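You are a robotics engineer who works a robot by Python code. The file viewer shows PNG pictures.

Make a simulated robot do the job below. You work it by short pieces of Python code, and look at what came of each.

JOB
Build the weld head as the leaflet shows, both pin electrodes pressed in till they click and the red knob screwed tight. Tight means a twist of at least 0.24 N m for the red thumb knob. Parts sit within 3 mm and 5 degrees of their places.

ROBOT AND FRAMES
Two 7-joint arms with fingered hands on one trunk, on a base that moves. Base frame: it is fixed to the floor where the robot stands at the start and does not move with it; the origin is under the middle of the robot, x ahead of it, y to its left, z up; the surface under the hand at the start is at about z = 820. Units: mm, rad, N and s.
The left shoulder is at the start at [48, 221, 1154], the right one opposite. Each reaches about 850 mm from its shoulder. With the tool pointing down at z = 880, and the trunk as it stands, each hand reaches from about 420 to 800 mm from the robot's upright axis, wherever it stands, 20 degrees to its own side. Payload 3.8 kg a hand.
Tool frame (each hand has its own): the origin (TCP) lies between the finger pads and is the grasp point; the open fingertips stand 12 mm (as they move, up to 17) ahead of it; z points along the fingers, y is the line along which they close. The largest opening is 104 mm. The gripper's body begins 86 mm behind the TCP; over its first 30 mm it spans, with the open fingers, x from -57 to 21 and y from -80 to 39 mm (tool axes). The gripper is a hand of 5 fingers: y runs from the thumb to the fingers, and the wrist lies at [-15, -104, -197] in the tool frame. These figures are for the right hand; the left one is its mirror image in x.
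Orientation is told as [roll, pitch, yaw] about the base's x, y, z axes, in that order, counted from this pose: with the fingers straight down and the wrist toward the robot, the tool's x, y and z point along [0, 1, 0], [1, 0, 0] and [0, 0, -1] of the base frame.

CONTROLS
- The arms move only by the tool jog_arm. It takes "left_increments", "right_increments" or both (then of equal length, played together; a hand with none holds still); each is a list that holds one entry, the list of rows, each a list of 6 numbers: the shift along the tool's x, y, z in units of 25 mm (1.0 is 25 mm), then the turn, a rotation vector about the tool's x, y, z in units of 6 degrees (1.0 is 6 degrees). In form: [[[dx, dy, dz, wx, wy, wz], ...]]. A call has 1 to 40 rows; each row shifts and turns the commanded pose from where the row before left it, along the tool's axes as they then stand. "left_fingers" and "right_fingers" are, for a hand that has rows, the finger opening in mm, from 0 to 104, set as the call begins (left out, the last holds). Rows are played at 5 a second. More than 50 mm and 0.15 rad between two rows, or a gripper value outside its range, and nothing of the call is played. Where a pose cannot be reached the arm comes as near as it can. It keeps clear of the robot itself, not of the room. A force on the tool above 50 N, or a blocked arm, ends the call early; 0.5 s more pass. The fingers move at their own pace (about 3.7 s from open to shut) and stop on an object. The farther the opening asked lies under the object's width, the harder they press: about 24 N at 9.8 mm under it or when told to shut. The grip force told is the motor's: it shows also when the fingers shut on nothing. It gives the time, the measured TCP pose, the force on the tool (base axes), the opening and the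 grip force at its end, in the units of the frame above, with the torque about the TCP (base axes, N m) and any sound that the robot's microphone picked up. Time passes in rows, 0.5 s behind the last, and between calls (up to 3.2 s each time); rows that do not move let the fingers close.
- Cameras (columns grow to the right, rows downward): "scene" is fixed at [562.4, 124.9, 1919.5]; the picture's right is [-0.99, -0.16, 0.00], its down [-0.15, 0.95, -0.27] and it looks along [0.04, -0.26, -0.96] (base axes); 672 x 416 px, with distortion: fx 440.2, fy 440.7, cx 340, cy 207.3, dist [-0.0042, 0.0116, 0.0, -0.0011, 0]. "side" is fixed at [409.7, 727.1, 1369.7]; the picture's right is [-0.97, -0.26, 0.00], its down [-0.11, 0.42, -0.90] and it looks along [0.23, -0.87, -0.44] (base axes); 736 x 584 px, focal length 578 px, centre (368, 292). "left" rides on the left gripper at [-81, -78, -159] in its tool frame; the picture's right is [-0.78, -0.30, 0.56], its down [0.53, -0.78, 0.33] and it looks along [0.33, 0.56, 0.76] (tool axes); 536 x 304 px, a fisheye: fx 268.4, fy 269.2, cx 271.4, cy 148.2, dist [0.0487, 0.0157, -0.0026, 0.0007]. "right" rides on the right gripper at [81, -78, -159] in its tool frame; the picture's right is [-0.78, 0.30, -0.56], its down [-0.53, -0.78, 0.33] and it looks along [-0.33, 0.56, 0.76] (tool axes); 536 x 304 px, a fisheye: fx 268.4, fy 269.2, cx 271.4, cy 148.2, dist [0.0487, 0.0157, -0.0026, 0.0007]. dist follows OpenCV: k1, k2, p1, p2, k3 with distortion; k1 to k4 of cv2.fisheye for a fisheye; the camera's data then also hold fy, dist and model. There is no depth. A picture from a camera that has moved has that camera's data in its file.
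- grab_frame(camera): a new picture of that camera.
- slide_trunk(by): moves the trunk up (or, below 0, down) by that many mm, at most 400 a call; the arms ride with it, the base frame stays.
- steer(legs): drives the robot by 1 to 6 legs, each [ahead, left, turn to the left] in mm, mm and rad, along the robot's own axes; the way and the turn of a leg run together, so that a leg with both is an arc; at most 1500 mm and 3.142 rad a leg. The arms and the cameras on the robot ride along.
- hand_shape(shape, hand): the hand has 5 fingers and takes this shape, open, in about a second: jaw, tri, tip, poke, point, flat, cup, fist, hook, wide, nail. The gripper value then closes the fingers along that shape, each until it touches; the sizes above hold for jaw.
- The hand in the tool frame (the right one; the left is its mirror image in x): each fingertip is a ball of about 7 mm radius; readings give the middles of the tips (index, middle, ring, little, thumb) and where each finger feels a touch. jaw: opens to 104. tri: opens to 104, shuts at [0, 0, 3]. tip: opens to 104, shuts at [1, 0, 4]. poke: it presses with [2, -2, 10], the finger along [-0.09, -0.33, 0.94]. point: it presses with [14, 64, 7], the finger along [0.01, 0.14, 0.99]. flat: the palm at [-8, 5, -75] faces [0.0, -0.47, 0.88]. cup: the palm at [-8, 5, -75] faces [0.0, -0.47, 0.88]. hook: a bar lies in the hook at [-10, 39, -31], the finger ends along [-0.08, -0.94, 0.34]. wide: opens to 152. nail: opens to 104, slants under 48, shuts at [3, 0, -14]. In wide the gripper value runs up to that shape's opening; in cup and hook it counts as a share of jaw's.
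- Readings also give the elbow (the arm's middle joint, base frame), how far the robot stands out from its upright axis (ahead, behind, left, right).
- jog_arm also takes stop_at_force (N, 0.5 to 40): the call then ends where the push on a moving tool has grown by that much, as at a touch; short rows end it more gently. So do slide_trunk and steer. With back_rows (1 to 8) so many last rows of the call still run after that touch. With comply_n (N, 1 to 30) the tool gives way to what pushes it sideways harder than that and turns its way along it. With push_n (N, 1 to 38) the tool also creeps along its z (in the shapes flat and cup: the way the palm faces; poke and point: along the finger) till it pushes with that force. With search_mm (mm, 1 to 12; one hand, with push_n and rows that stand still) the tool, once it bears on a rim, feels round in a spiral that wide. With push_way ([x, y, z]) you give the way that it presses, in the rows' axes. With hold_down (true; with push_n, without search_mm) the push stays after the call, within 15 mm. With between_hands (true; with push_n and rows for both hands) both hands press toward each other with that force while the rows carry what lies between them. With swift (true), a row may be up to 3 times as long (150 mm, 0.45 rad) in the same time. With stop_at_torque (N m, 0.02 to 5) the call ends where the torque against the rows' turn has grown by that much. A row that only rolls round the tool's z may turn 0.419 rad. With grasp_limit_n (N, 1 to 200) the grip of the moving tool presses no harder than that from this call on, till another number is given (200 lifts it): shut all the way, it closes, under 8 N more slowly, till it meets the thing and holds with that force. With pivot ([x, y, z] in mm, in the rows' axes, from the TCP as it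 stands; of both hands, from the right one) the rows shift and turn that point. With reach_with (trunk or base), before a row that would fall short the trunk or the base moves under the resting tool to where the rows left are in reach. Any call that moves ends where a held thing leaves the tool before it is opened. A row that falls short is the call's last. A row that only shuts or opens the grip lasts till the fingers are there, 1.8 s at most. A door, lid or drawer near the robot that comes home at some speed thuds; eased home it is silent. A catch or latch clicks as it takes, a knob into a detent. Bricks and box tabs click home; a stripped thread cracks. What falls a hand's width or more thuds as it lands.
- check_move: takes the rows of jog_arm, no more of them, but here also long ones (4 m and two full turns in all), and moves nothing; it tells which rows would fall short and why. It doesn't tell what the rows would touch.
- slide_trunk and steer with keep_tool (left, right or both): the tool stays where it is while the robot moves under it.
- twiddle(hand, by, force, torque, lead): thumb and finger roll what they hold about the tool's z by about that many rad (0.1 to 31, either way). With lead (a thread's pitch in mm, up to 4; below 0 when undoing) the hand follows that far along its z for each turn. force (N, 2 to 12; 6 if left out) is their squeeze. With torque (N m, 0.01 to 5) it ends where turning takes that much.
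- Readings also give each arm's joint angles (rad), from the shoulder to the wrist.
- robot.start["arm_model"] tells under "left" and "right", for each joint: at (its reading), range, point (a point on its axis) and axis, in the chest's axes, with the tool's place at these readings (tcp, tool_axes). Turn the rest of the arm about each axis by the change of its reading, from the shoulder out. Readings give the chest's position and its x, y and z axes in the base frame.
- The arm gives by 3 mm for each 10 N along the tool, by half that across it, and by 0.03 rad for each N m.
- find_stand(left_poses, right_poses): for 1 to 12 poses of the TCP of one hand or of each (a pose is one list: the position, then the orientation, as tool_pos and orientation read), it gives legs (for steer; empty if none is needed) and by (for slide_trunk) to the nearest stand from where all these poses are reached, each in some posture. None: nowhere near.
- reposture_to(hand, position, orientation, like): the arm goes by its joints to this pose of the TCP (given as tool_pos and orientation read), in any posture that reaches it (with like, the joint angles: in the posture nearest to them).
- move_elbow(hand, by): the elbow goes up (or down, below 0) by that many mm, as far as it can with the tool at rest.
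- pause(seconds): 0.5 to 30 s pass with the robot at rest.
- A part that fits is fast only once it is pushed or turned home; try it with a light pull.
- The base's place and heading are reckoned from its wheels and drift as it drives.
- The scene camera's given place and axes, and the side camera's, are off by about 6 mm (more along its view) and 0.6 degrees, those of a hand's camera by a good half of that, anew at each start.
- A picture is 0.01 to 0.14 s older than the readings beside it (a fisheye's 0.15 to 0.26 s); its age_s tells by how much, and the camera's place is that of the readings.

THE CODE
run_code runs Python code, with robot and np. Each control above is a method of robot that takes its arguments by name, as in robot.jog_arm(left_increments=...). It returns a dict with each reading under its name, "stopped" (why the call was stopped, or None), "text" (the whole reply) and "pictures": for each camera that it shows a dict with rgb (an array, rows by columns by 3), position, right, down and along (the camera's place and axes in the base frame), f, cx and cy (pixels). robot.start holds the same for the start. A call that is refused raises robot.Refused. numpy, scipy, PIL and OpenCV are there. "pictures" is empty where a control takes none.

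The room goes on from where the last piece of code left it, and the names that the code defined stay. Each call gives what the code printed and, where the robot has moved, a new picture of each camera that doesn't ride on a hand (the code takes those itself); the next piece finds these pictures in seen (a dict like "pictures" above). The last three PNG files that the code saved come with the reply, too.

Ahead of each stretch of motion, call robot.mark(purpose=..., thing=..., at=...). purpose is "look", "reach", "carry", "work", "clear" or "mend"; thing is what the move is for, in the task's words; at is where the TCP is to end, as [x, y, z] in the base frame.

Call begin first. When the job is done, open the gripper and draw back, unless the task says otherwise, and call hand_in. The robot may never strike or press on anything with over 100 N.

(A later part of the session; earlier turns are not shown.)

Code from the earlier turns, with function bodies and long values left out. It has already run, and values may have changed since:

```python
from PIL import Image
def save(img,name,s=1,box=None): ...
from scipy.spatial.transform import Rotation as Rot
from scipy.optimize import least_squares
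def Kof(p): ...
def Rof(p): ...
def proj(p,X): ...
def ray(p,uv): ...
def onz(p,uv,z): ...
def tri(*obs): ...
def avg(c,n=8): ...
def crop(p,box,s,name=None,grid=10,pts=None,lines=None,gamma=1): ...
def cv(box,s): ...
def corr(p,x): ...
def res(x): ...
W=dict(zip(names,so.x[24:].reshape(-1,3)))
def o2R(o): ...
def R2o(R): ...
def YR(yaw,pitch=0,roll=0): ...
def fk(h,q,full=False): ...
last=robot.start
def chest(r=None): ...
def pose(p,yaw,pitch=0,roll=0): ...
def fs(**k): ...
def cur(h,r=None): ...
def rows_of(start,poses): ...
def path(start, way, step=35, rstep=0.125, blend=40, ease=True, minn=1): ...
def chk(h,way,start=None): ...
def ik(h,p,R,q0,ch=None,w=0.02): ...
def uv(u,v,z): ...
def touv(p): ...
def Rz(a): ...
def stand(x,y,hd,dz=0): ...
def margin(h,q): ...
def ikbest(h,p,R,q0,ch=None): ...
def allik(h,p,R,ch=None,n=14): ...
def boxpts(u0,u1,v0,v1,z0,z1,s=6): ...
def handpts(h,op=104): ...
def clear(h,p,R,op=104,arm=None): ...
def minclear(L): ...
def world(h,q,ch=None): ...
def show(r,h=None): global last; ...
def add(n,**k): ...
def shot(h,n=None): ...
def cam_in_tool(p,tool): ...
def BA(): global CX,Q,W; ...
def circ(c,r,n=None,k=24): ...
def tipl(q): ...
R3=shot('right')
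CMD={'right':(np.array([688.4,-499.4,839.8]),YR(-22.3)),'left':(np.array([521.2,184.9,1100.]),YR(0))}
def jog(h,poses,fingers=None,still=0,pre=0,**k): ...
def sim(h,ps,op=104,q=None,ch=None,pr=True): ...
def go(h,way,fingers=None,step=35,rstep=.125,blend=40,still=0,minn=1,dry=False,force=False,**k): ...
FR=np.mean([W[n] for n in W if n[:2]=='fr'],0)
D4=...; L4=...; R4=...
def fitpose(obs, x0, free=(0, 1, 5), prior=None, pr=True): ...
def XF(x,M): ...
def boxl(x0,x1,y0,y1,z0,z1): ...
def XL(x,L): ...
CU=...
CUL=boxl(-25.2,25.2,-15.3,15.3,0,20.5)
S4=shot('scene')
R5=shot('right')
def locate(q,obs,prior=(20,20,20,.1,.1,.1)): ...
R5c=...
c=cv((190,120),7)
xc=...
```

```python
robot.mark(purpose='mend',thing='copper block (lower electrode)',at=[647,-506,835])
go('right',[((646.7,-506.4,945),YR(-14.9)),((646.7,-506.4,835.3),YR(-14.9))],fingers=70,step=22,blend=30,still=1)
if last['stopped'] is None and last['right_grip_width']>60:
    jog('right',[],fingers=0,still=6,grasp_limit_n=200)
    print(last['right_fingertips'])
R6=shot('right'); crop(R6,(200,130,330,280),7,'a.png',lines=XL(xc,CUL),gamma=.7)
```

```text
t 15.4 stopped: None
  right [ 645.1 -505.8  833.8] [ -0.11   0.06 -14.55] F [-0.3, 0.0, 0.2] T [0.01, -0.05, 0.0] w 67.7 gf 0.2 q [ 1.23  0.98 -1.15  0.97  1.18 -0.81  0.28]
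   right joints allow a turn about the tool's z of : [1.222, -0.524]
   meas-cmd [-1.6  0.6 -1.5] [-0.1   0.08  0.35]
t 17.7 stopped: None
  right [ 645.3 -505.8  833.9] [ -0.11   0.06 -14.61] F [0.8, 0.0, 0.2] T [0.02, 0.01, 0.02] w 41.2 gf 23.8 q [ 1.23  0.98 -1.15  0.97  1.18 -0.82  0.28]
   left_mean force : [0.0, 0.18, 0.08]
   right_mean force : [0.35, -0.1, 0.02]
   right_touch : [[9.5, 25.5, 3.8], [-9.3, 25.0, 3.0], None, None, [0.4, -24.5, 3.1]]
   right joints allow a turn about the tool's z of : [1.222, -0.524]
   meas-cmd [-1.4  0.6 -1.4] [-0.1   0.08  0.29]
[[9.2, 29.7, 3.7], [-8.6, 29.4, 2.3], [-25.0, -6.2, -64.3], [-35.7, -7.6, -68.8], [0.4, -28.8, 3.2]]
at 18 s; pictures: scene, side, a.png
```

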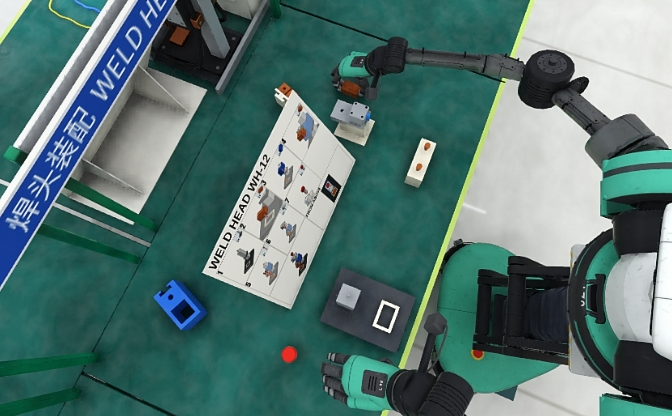

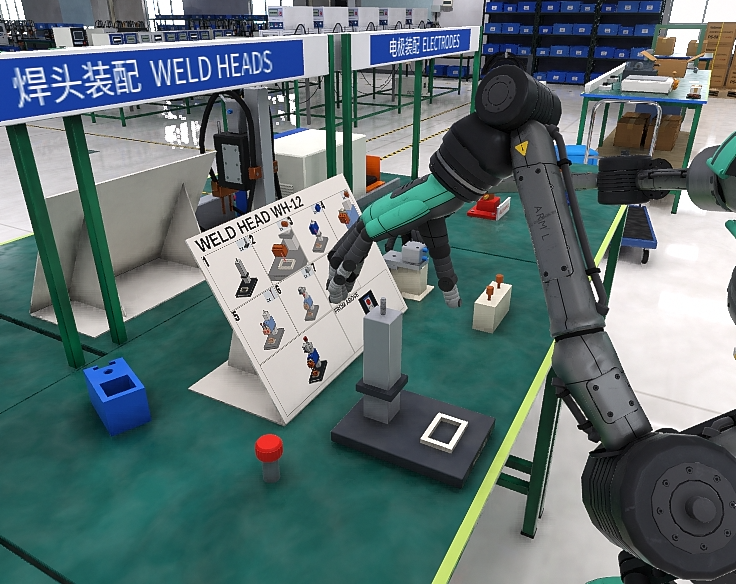

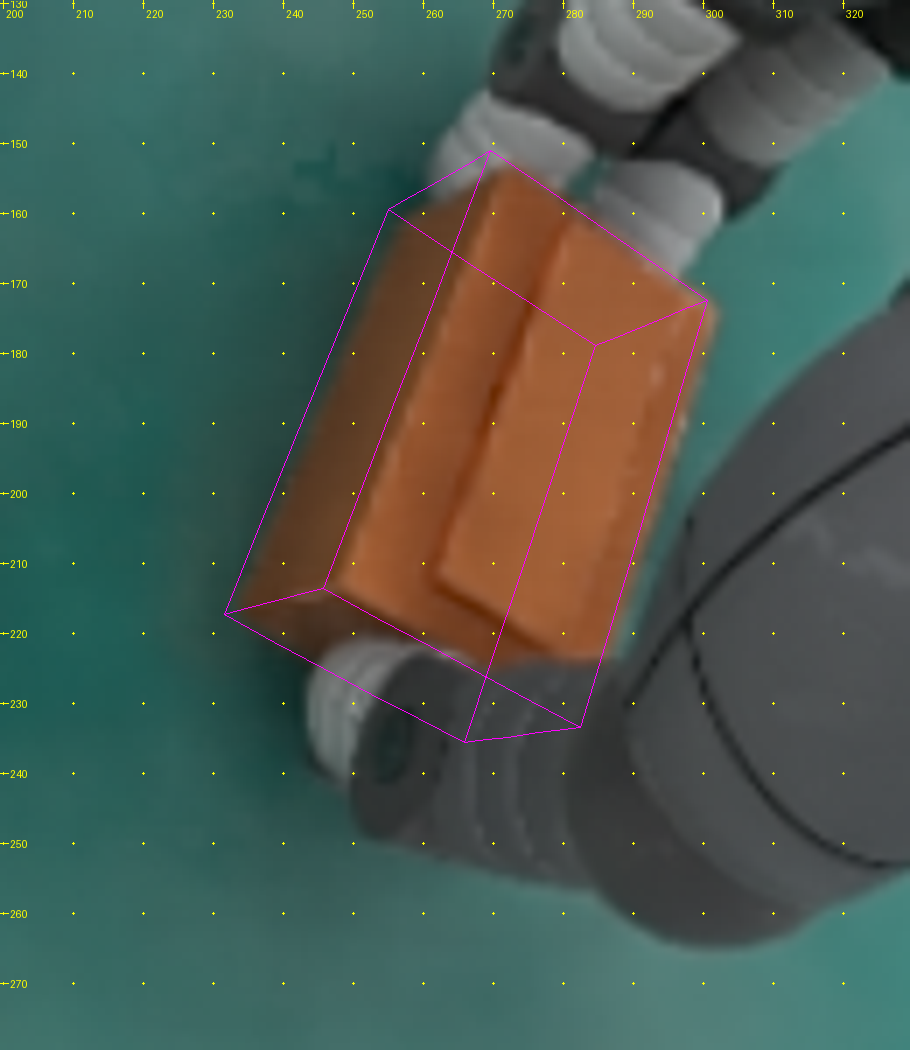

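```python
robot.mark(purpose='carry',thing='copper block (lower electrode)',at=[470,87,857])
p,R=CMD['right']
go('right',[(p+[0,0,20],R)],step=8,still=3)
print(last['right_fingertips'])
R7=shot('right')
def side2(ims,name):
    o=Image.new('RGB',(sum(i.width for i in ims),max(i.height for i in ims))); x=0
    for i in ims: o.paste(i,(x,0)); x+=i.width
    o.save(name)
side2([crop(q,(220,140,320,260),7,gamma=.7) for q in (R6,R7)],'a.png')
```

```text
t 19.4 stopped: None
  right [ 646.4 -506.4  853.9] [  0.     0.06 -14.55] F [0.6, -0.6, -3.4] T [0.0, 0.0, -0.01] w 40.7 gf 23.5 q [ 1.26  0.99 -1.13  0.99  1.18 -0.86  0.28]
   left_mean force : [-0.22, 0.58, -0.12]
   right_mean force : [-0.48, -0.21, -2.87]
   right_touch : [[9.5, 25.0, 4.5], [-9.2, 25.1, 4.3], None, None, [0.7, -25.4, 2.1]]
   right joints allow a turn about the tool's z of : [1.222, -0.524]
   meas-cmd [-0.3 -0.  -1.4] [0.01 0.06 0.35]
[[9.2, 29.7, 3.7], [-8.7, 29.4, 4.7], [-24.7, -4.6, -65.7], [-37.3, -6.0, -70.1], [0.4, -28.8, 3.2]]
at 19 s; pictures: scene, side, a.png
```

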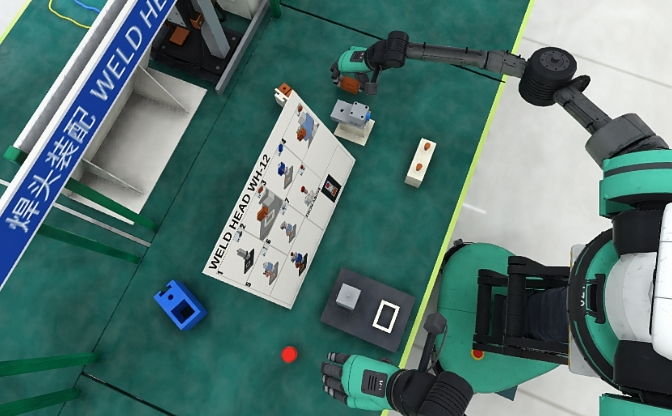

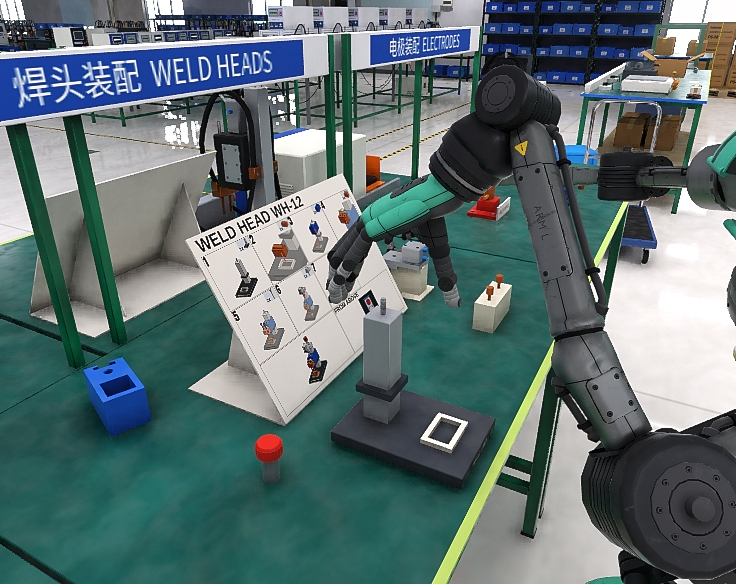

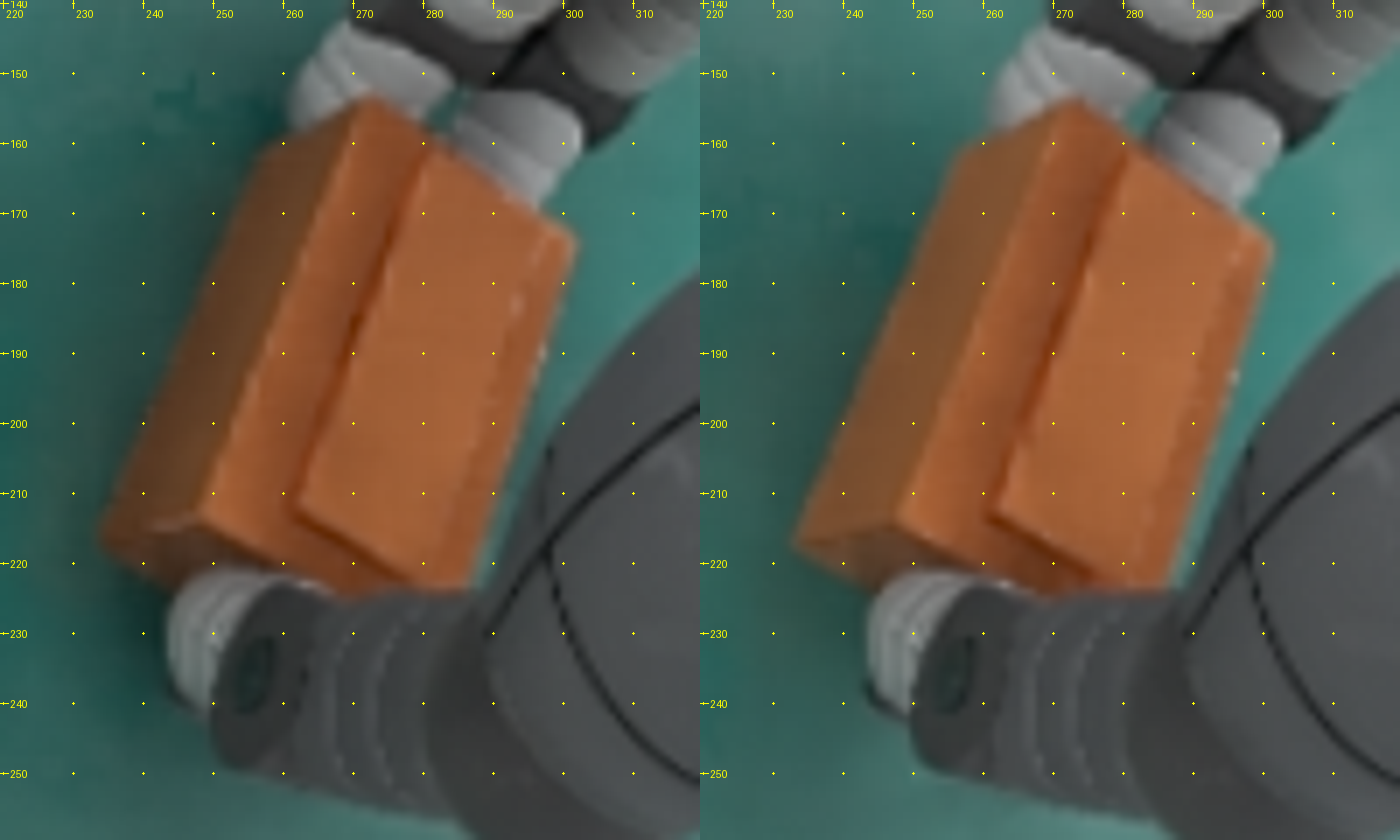

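```python
way=[(uv(720,-345,925),YR(-10)),(uv(560,-325,950),YR(15)),(uv(470,-80,945),YR(58)),(uv(422,150,905),YR(76.8)),((FR[0],FR[1],874),YR(76.8))]
ps=path(CMD['right'],way,step=28,blend=70)
mc=minclear([clear('right',p,R,45) for p,R in ps]);print(len(ps),mc)
if mc['column']>10 and mc['cyl']>20 and mc['leaflet']>25 and mc['pins']>20:
    go('right',way,step=28,blend=70,still=2)
    R8=shot('right'); L8=shot('left'); D8=shot('side')
    frp=[W[n] for n in W if n[:2] in('fr','pl','co')]
    crop(R8,(190,120,340,280),7,'a.png',pts=frp,gamma=.8)
    crop(L8,(370,150,520,290),7,'b.png',pts=frp,gamma=.8)
    crop(D8,(400,370,490,470),11,'c.png',pts=frp,gamma=.8)
```

```text
30 {'leaflet': 115, 'column': 19, 'cyl': 49, 'pins': 28, 'knob': 137, 'table': 29}
t 26.1 stopped: None
  right [469.9  86.8 874.5] [-0.29 -0.06 76.95] F [1.0, 0.0, -2.8] T [0.01, 0.01, -0.01] w 40.6 gf 23.8 q [ 1.3   0.41 -1.33  1.65  1.32 -1.03 -0.2 ]
   left_mean force : [-0.2, 0.37, -0.04]
   right_mean force : [0.19, -0.03, -3.58]
   right_touch : [[8.8, 25.0, 4.2], [-8.8, 25.4, 3.4], None, None, [-0.1, -24.1, 2.7]]
   right joints allow a turn about the tool's z of : [2.443, -1.745]
   meas-cmd [ 0.12 -0.25  0.5 ] [-0.01 -0.29  0.15]
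at 26 s; pictures: scene, side, a.png, b.png, c.png
```

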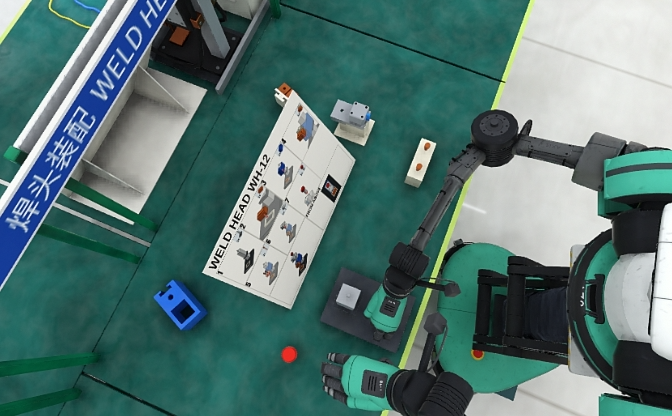

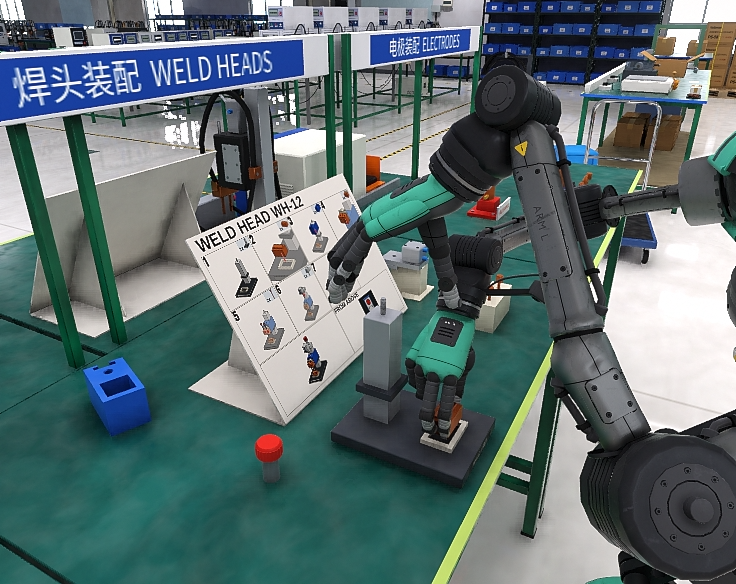

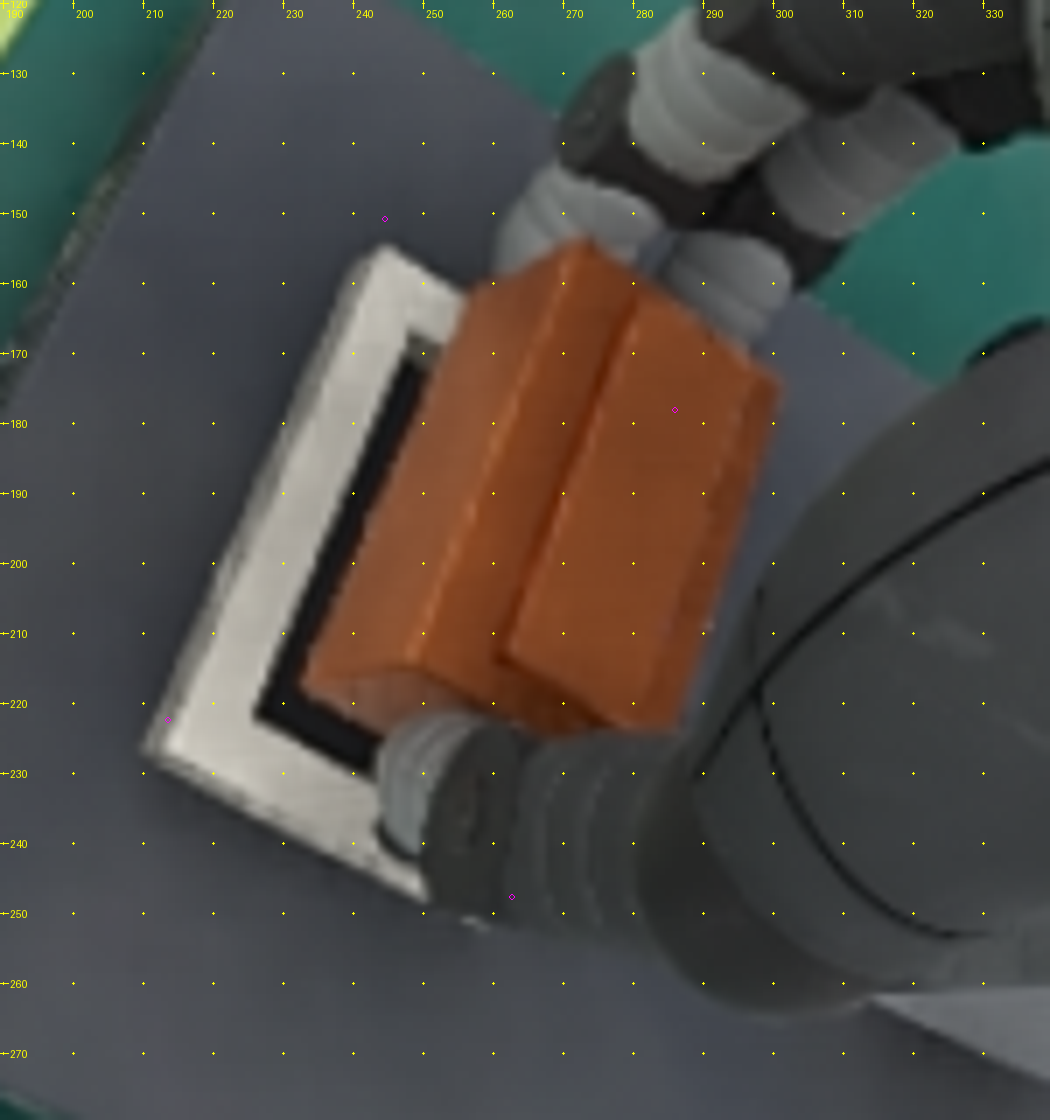

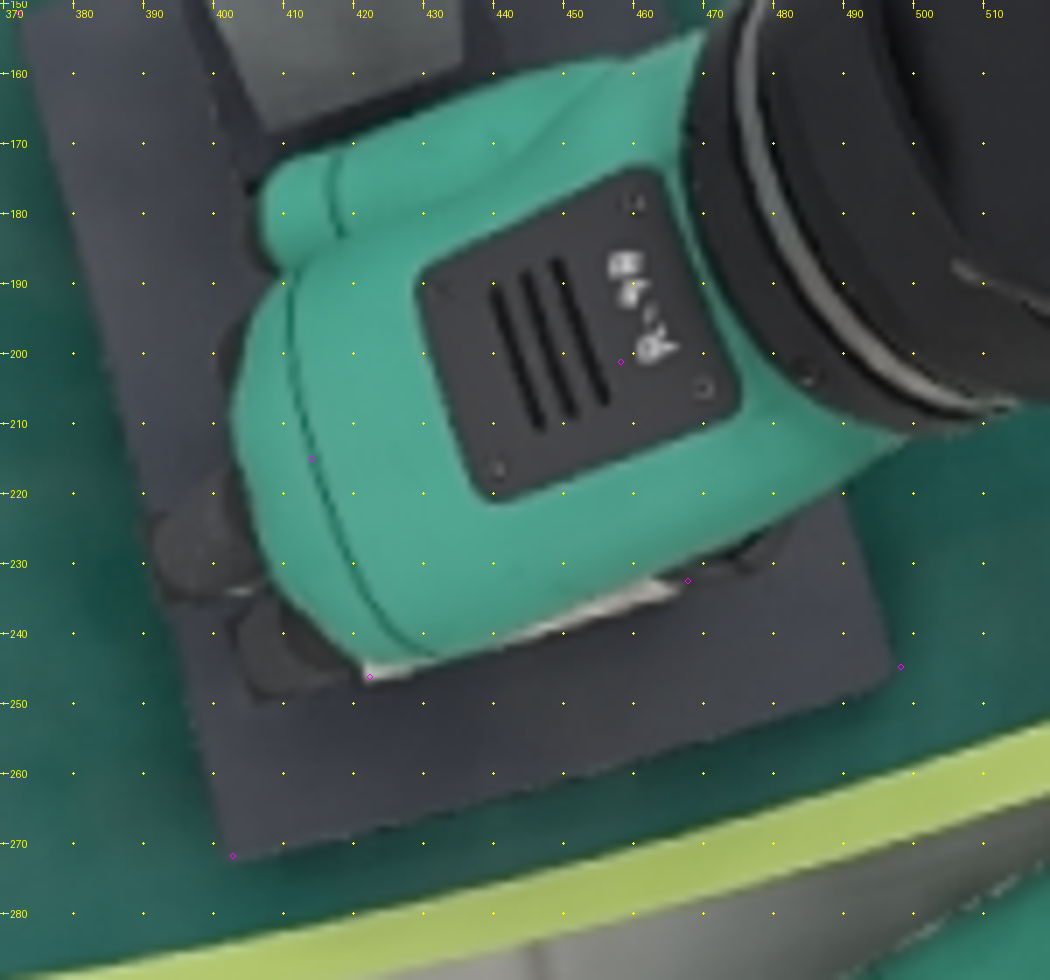

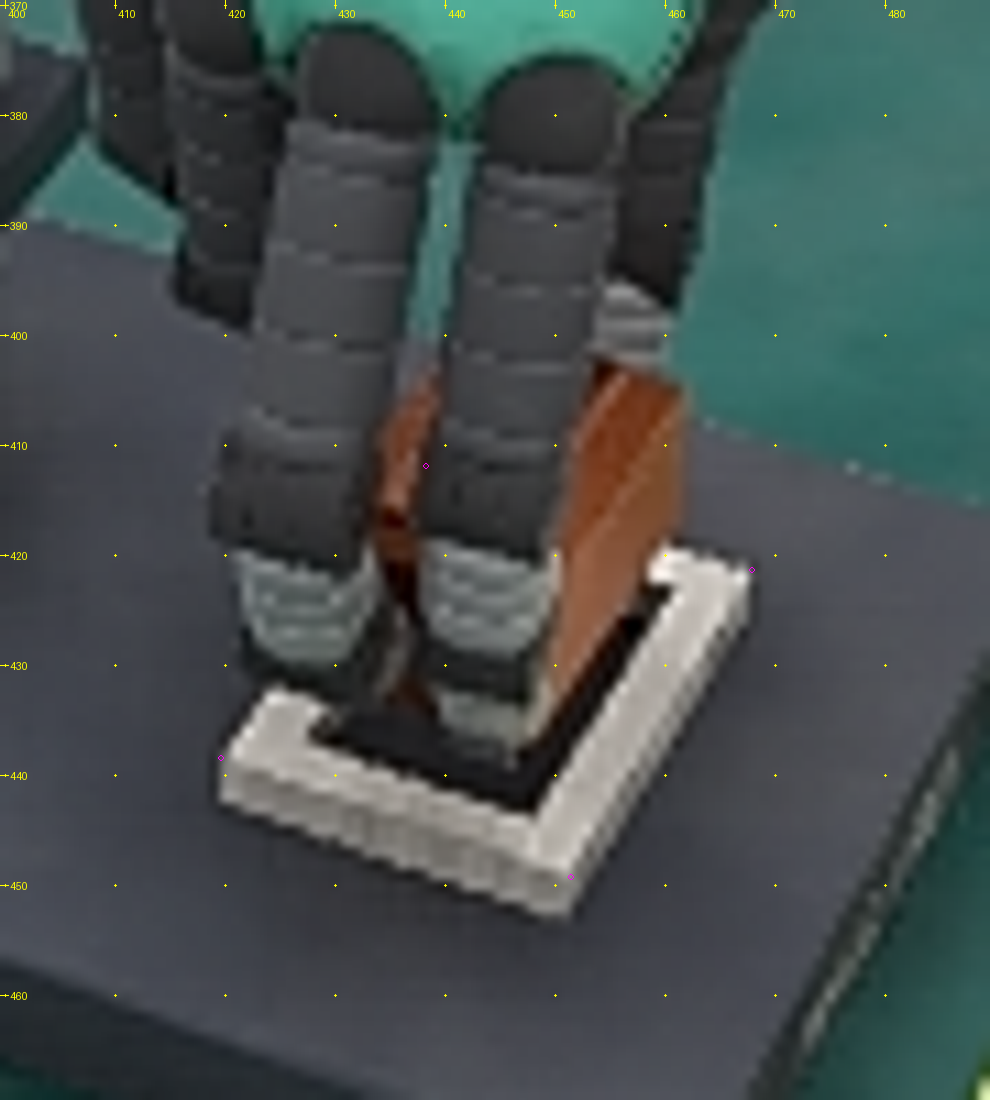

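```python
c=cv((370,150),7); print('inner L',touv(onz(L4,[c(590,420),c(630,562),c(391,636),c(355,492)],849.9)), touv(onz(L4,[c(614,369),c(682,586),c(364,684),c(307,466)],849.9)))
c=cv((400,370),11); print('inner D',touv(onz(D4,[c(455,516),c(674,587),c(535,816),c(307,737)],849.9)))
c=cv((190,120),7)
for z in (848,850): print(z,touv(onz(R8,[c(386,243),c(162,750),c(410,330),c(252,715)],z)))
cuo=[(R8,CU['FL'],c(584,233)),(R8,CU['FR'],c(784,379)),(R8,CU['NL'],c(402,657)),(R8,CU['NLb'],c(299,687)),(R8,CU['FLb'],c(468,291))]
xb=fitpose(cuo,[470,87,862,0,0,77],free=range(6),prior=[9,9,1,1,1,3]); print(touv(xb[:3]))
c=cv((400,370),11)
print('side',touv(fitpose([(D8,CU['FLb'],c(520,756)),(D8,CU['NL'],c(690,397)),(D8,CU['NLb'],c(682,518))],xb,free=(0,1,2),prior=[9,9,1,1,1,1])[:3]))
crop(R8,(100,60,440,304),4,'a.png',pts=frp,gamma=.7)
```

```text
inner L [[451.76 167.08 849.9 ]
 [422.66 167.51 849.9 ]
 [422.04 217.22 849.9 ]
 [452.09 216.89 849.9 ]] [[459.92 159.36 849.9 ]
 [415.17 158.96 849.9 ]
 [414.18 224.8  849.9 ]
 [460.06 225.04 849.9 ]]
inner D [[452.68 167.01 849.9 ]
 [422.57 167.19 849.9 ]
 [422.41 216.69 849.9 ]
 [452.61 216.42 849.9 ]]
848 [[416.57 223.26 848.  ]
 [416.16 156.5  848.  ]
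 [423.69 215.   848.  ]
 [423.88 164.52 848.  ]]
850 [[415.9  222.02 850.  ]
 [415.5  155.98 850.  ]
 [422.95 213.85 850.  ]
 [423.13 163.91 850.  ]]
fit [469.77  84.97 862.15   0.36   0.57  75.45] sd [0.43 0.35 0.66 0.56 0.45 0.32] res [-1.5 -0.3  0.1  0.8  0.1  0.1  0.2 -0.1  0.3 -0.2]
[437.96 190.   862.15]
fit [470.65  90.02 862.12   0.36   0.57  75.45] sd [0.29 1.32 0.98] res [ 0.5 -0.  -0.1 -0.4 -0.3  0.5]
side [437.66 195.12 862.12]
at 26 s; pictures: a.png
```

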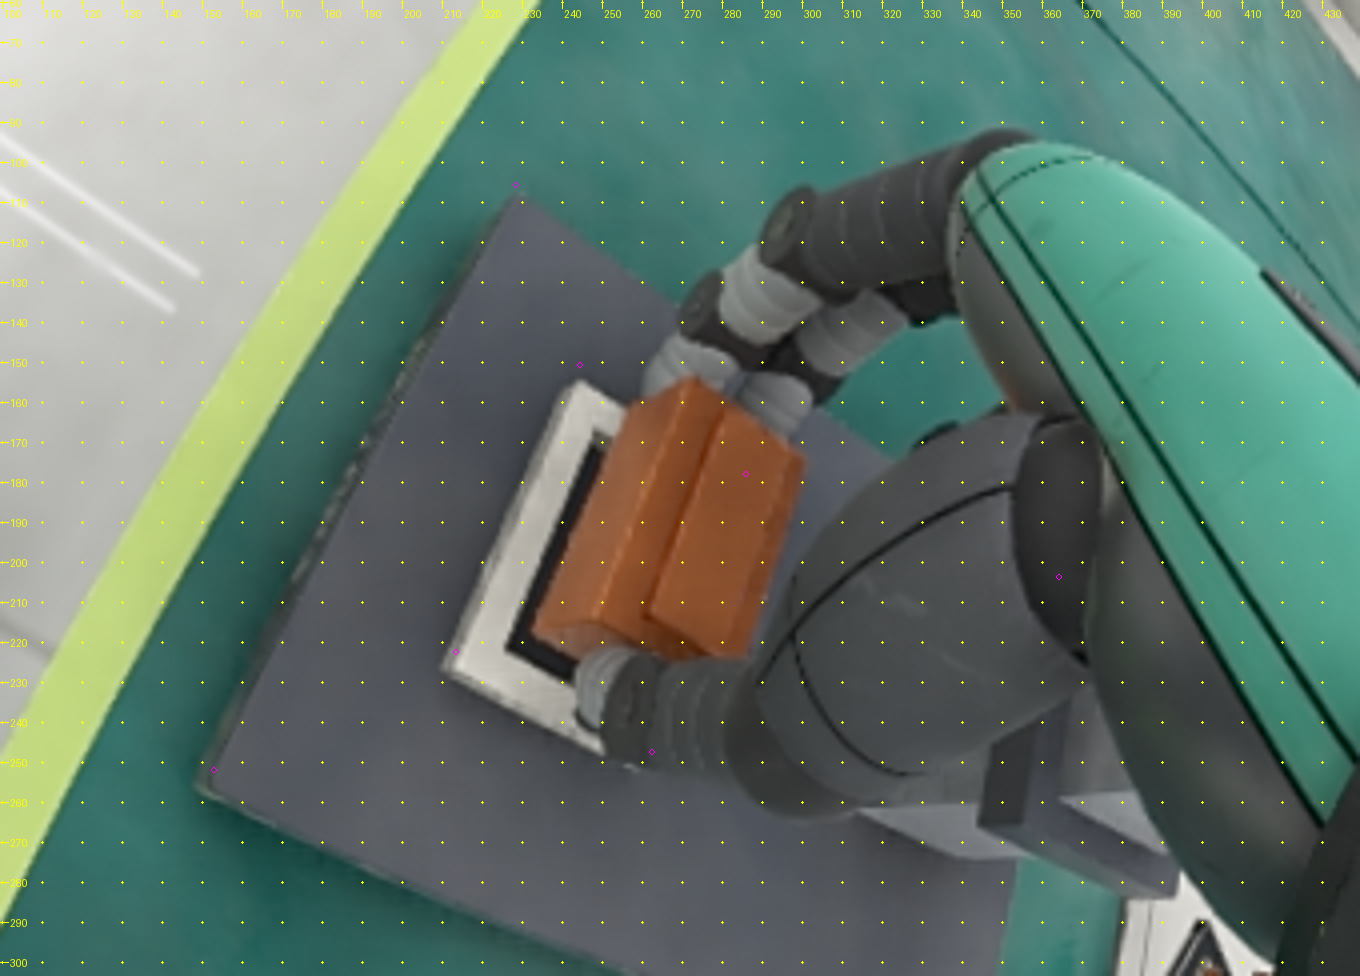

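```python
from scipy.ndimage import map_coordinates, gaussian_filter1d
def linimg(q):
    if 'lin' not in q: q['lin']=(np.asarray(q['rgb'],float)/255)**1.6
    return q['lin']
def findedge(q,A,B,t0=.1,t1=.9,w=2.,n=None,mask=None,thr=.012):
    img=linimg(q); L=np.linalg.norm(np.diff(proj(q,[A,B]),axis=0))*(t1-t0)
    ts=np.linspace(t0,t1,n or max(2,int(L/1.5))); X=A+np.outer(ts,B-A)
    U=proj(q,X); T=proj(q,X+(B-A)*1e-3)-U; T/=np.linalg.norm(T,axis=1)[:,None]; N=np.c_[-T[:,1],T[:,0]]
    s=np.arange(-w-1.5,w+1.51,.1); out=[]
    for t,u,tt,nn in zip(ts,U,T,N):
        if not(2<u[0]<img.shape[1]-3 and 2<u[1]<img.shape[0]-3): continue
        if mask is not None and mask[int(u[1]),int(u[0])]: continue
        pr=0
        for o in(-.7,0,.7):
            pp=u+o*tt+np.outer(s,nn); pr=pr+np.array([map_coordinates(img[...,k],[pp[:,1],pp[:,0]],order=1,mode='nearest') for k in range(3)])/3
        g=np.linalg.norm(gaussian_filter1d(pr,5,axis=1,order=1),axis=0)*10
        m=np.abs(s)<=w; i=np.argmax(g*m)
        if g[i]<thr or abs(s[i])>w-.15: continue
        out.append((t,u+s[i]*nn,nn))
    return out
def edgefit(items,x0,free=(0,1,5),prior=None,ws=(2.5,1.5,1.2),pr=True,masks={},model=None):
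    # items: (cam, A, B[, t0,t1]); A,B model points or functions of the extra parameters x[6:]
    x=np.array(x0,float); x00=x.copy(); free=list(free)
    G=lambda m,x:np.array(m(x[6:]) if callable(m) else m,float)
    def WP(x,it): return XF(x[:6],[G(it[1],x),G(it[2],x)])
    for w in ws:
        M=[]
        for it in items:
            A,B=WP(x,it); e=findedge(it[0],A,B,*it[3:5],w=w,mask=it[0].get('mask'))
            if e: M.append((it,np.array([k[0] for k in e]),np.array([k[1] for k in e]),np.array([k[2] for k in e])))
        def parts(xx):
            r=[]
            for it,t,u,n in M:
                A,B=WP(xx,it); r.append(((proj(it[0],A+np.outer(t,B-A))-u)*n).sum(1))
            return r
        def f(y):
            xx=x.copy(); xx[free]=y
            r=np.concatenate([k/.3/max(1,np.sqrt(len(k)/4)) for k in parts(xx)])
            return r if prior is None else np.r_[r,((xx-x00)/np.array(prior))[free]]
        s=least_squares(f,x[free],loss='soft_l1',f_scale=.7); x[free]=s.x
    if pr: print('efit',x,'uv',touv(x[:3])[:2],'sd',np.sqrt(np.diag(np.linalg.pinv(s.jac.T@s.jac))),'\n   res',[(len(k),round(float(np.median(k)),2)) for k in parts(x)])
    edgefit.lines=[]
    for it in items:
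        A,B=WP(x,it); t0,t1=it[3:5] if len(it)>3 else (.1,.9); edgefit.lines.append((it[0],(A+t0*(B-A),A+t1*(B-A))))
    return x
def EL(q): return [l for c,l in edgefit.lines if c is q]
def B3(sx,sy,sz): return lambda e:(sx*e[0],sy*e[1],sz*e[2])
cu_items=lambda q:[(q,B3(-1,1,0),B3(1,1,0)),(q,B3(-1,1,1),B3(1,1,1)),(q,B3(-1,-1,1),B3(1,-1,1),.3,.95),(q,B3(1,1,1),B3(1,-1,1)),(q,B3(-1,1,0),B3(-1,-1,0),.03,.25),(q,B3(1,1,0),B3(1,1,1)),(q,B3(-1,1,1),B3(-1,-1,1),.03,.3)]
xb2=edgefit(cu_items(R8),np.r_[xb[:3],0,0,76.8,25,15,20.5],free=range(9),prior=[9,9,.7,.7,.7,3,.3,.3,.4]); l1=EL(R8)
F=lambda sx,sy,k:(lambda e:(sx*e[2*k],sy*e[2*k+1],0))
fr_items=[(R8,F(-1,1,0),F(1,1,0)),(R8,F(-1,1,1),F(1,1,1),.05,.85),(R8,F(1,1,0),F(1,-1,0),.03,.25),(R8,F(-1,1,1),F(-1,-1,1),.05,.5),(R8,F(1,1,1),F(1,-1,1),.03,.13),(R8,F(-1,1,0),F(-1,-1,0),.4,.7)]
xf=edgefit(fr_items,np.r_[uv(438.2,189,849.9),0,0,76.8,32.8,22.8,25.3,15.3],free=(0,1,2,5,6,7,8,9),prior=[9,9,.7,1,1,1,.3,.3,.3,.3])
crop(R8,(200,140,320,260),9,'a.png',lines=l1+EL(R8),gamma=.7)
```

```text
efit [468.97  84.73 862.1    2.22   0.35  75.53  24.89  14.7   21.99] uv [437.23 189.58] sd [0.42 0.27 0.68 0.56 0.49 0.41 0.21 0.14 0.43] 
   res [(32, 0.05), (28, -0.09), (27, -0.02), (19, -0.04), (5, -0.05), (9, 0.06), (7, 0.08)]
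efit [469.78  82.98 849.93   0.     0.    76.69  33.53  22.63  24.77  15.46] uv [438.42 188.06] sd [0.44 0.27 0.7  0.33 0.17 0.32 0.18 0.32] 
   res [(43, -0.01), (31, 0.01), (7, -0.01), (11, 0.1), (11, -0.0)]
at 26 s; pictures: a.png
```

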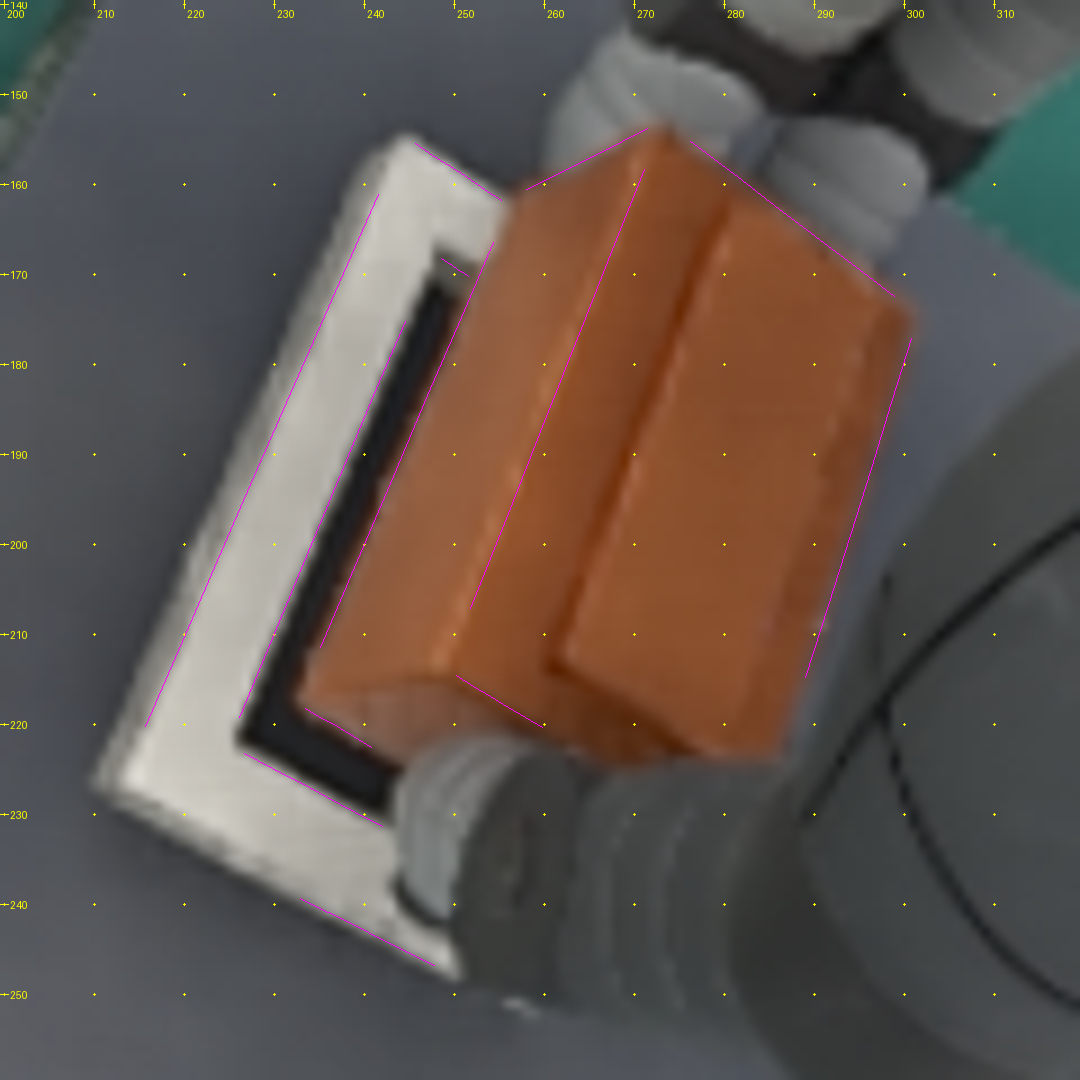

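```python
def linimg(q):
    if 'lin' not in q: q['lin']=(np.asarray(q['rgb'],float)/255)
    return q['lin']
def rel(h,du=0,dv=0,dz=0,dyaw=0,about=None):
    p,R=CMD[h]; Q_=Rz(np.radians(dyaw)); p2=p.copy()
    if about is not None: d=cur(h)[0]-about; p2=p+Q_@d-d
    return p2+uv(du,dv,dz),Q_@R
go('right',[rel('right',.7,-1.1,-5,1.2),rel('right',.7,-1.1,-16,1.2)],step=2.5,blend=1,stop_at_force=3,still=2)
R9=shot('right'); D9=shot('side')
crop(R9,(200,140,320,260),8,'a.png',gamma=.7); crop(D9,(400,370,490,470),9,'c.png',gamma=.8)
```

```text
t 28.3 stopped: stopped in row 9 (right hand): the force on the tool changed by as much as was asked; the commanded pose now lies on the row's line, as far along as the tool got
  right [469.8  85.  861.5] [-0.17 -0.06 78.04] F [-0.3, 0.5, -1.2] T [0.08, -0.02, 0.0] w 40.2 gf 24.0 q [ 1.28  0.4  -1.33  1.63  1.33 -1.02 -0.24]
   right_touch : [[8.9, 25.7, 4.1], [-8.3, 25.0, 4.1], None, None, [0.0, -25.9, 3.3]]
   right joints allow a turn about the tool's z of : [2.618, -1.745]
   stopped in row 9 (right hand) : the force on the tool changed by as much as was asked; the commanded pose now lies on the row's line, as far along as the tool got
   meas-cmd [0. 0. 0.] [0. 0. 0.]
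at 28 s; pictures: scene, side, a.png, c.png
```

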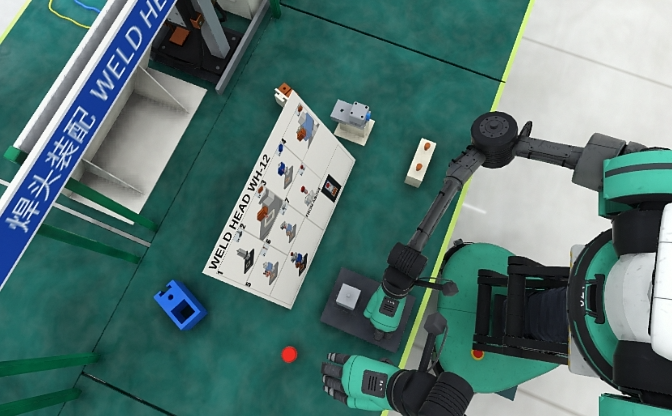

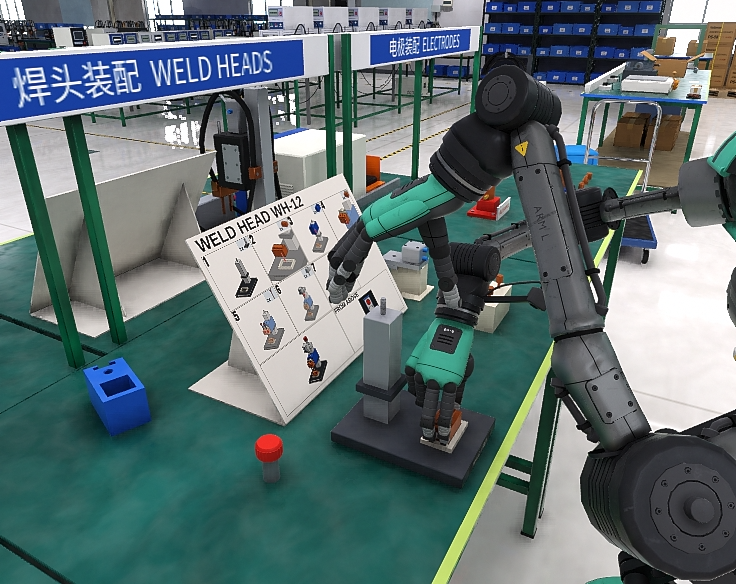

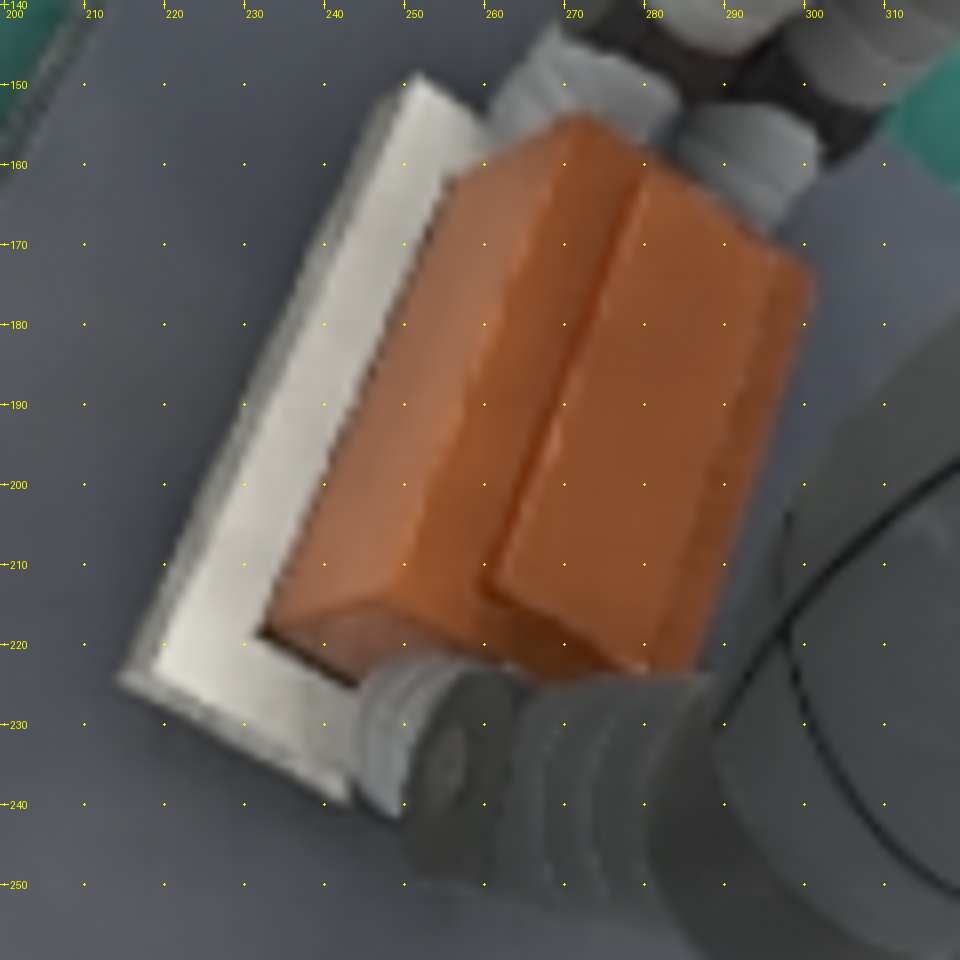

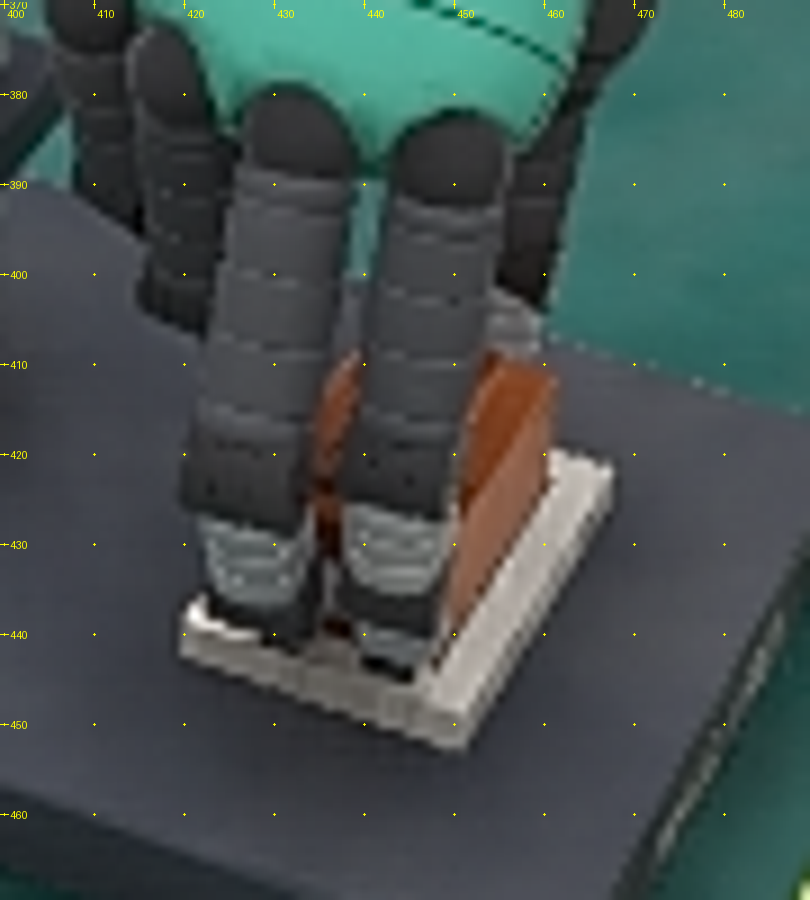

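```python
robot.mark(purpose='clear',thing='copper block (lower electrode)',at=[470,85,862])
jog('right',[rel('right',-.1,-.5,0)],fingers=60,still=4)
R9=shot('right'); D9=shot('side')
xs=np.r_[uv(437.5,192,842),0,0,76.8]
crop(R9,(200,140,320,260),8,'a.png',gamma=.7); crop(D9,(400,370,490,470),9,'c.png',gamma=.8,lines=XL(xs,CUL))
```

```text
t 30.3 stopped: None
  right [470.1  85.6 861.5] [-0.17  0.06 78.04] F [0.2, 0.0, -0.2] T [0.0, -0.05, 0.03] w 59.5 gf 0.0 q [ 1.28  0.41 -1.33  1.63  1.32 -1.02 -0.23]
   left_mean force : [0.19, -0.24, -0.23]
   right_mean force : [0.15, 0.04, -0.02]
   right joints allow a turn about the tool's z of : [2.618, -1.745]
   meas-cmd [0.51 1.06 0.  ] [-0.11  0.02 -0.  ]
at 30 s; pictures: scene, side, a.png, c.png
```

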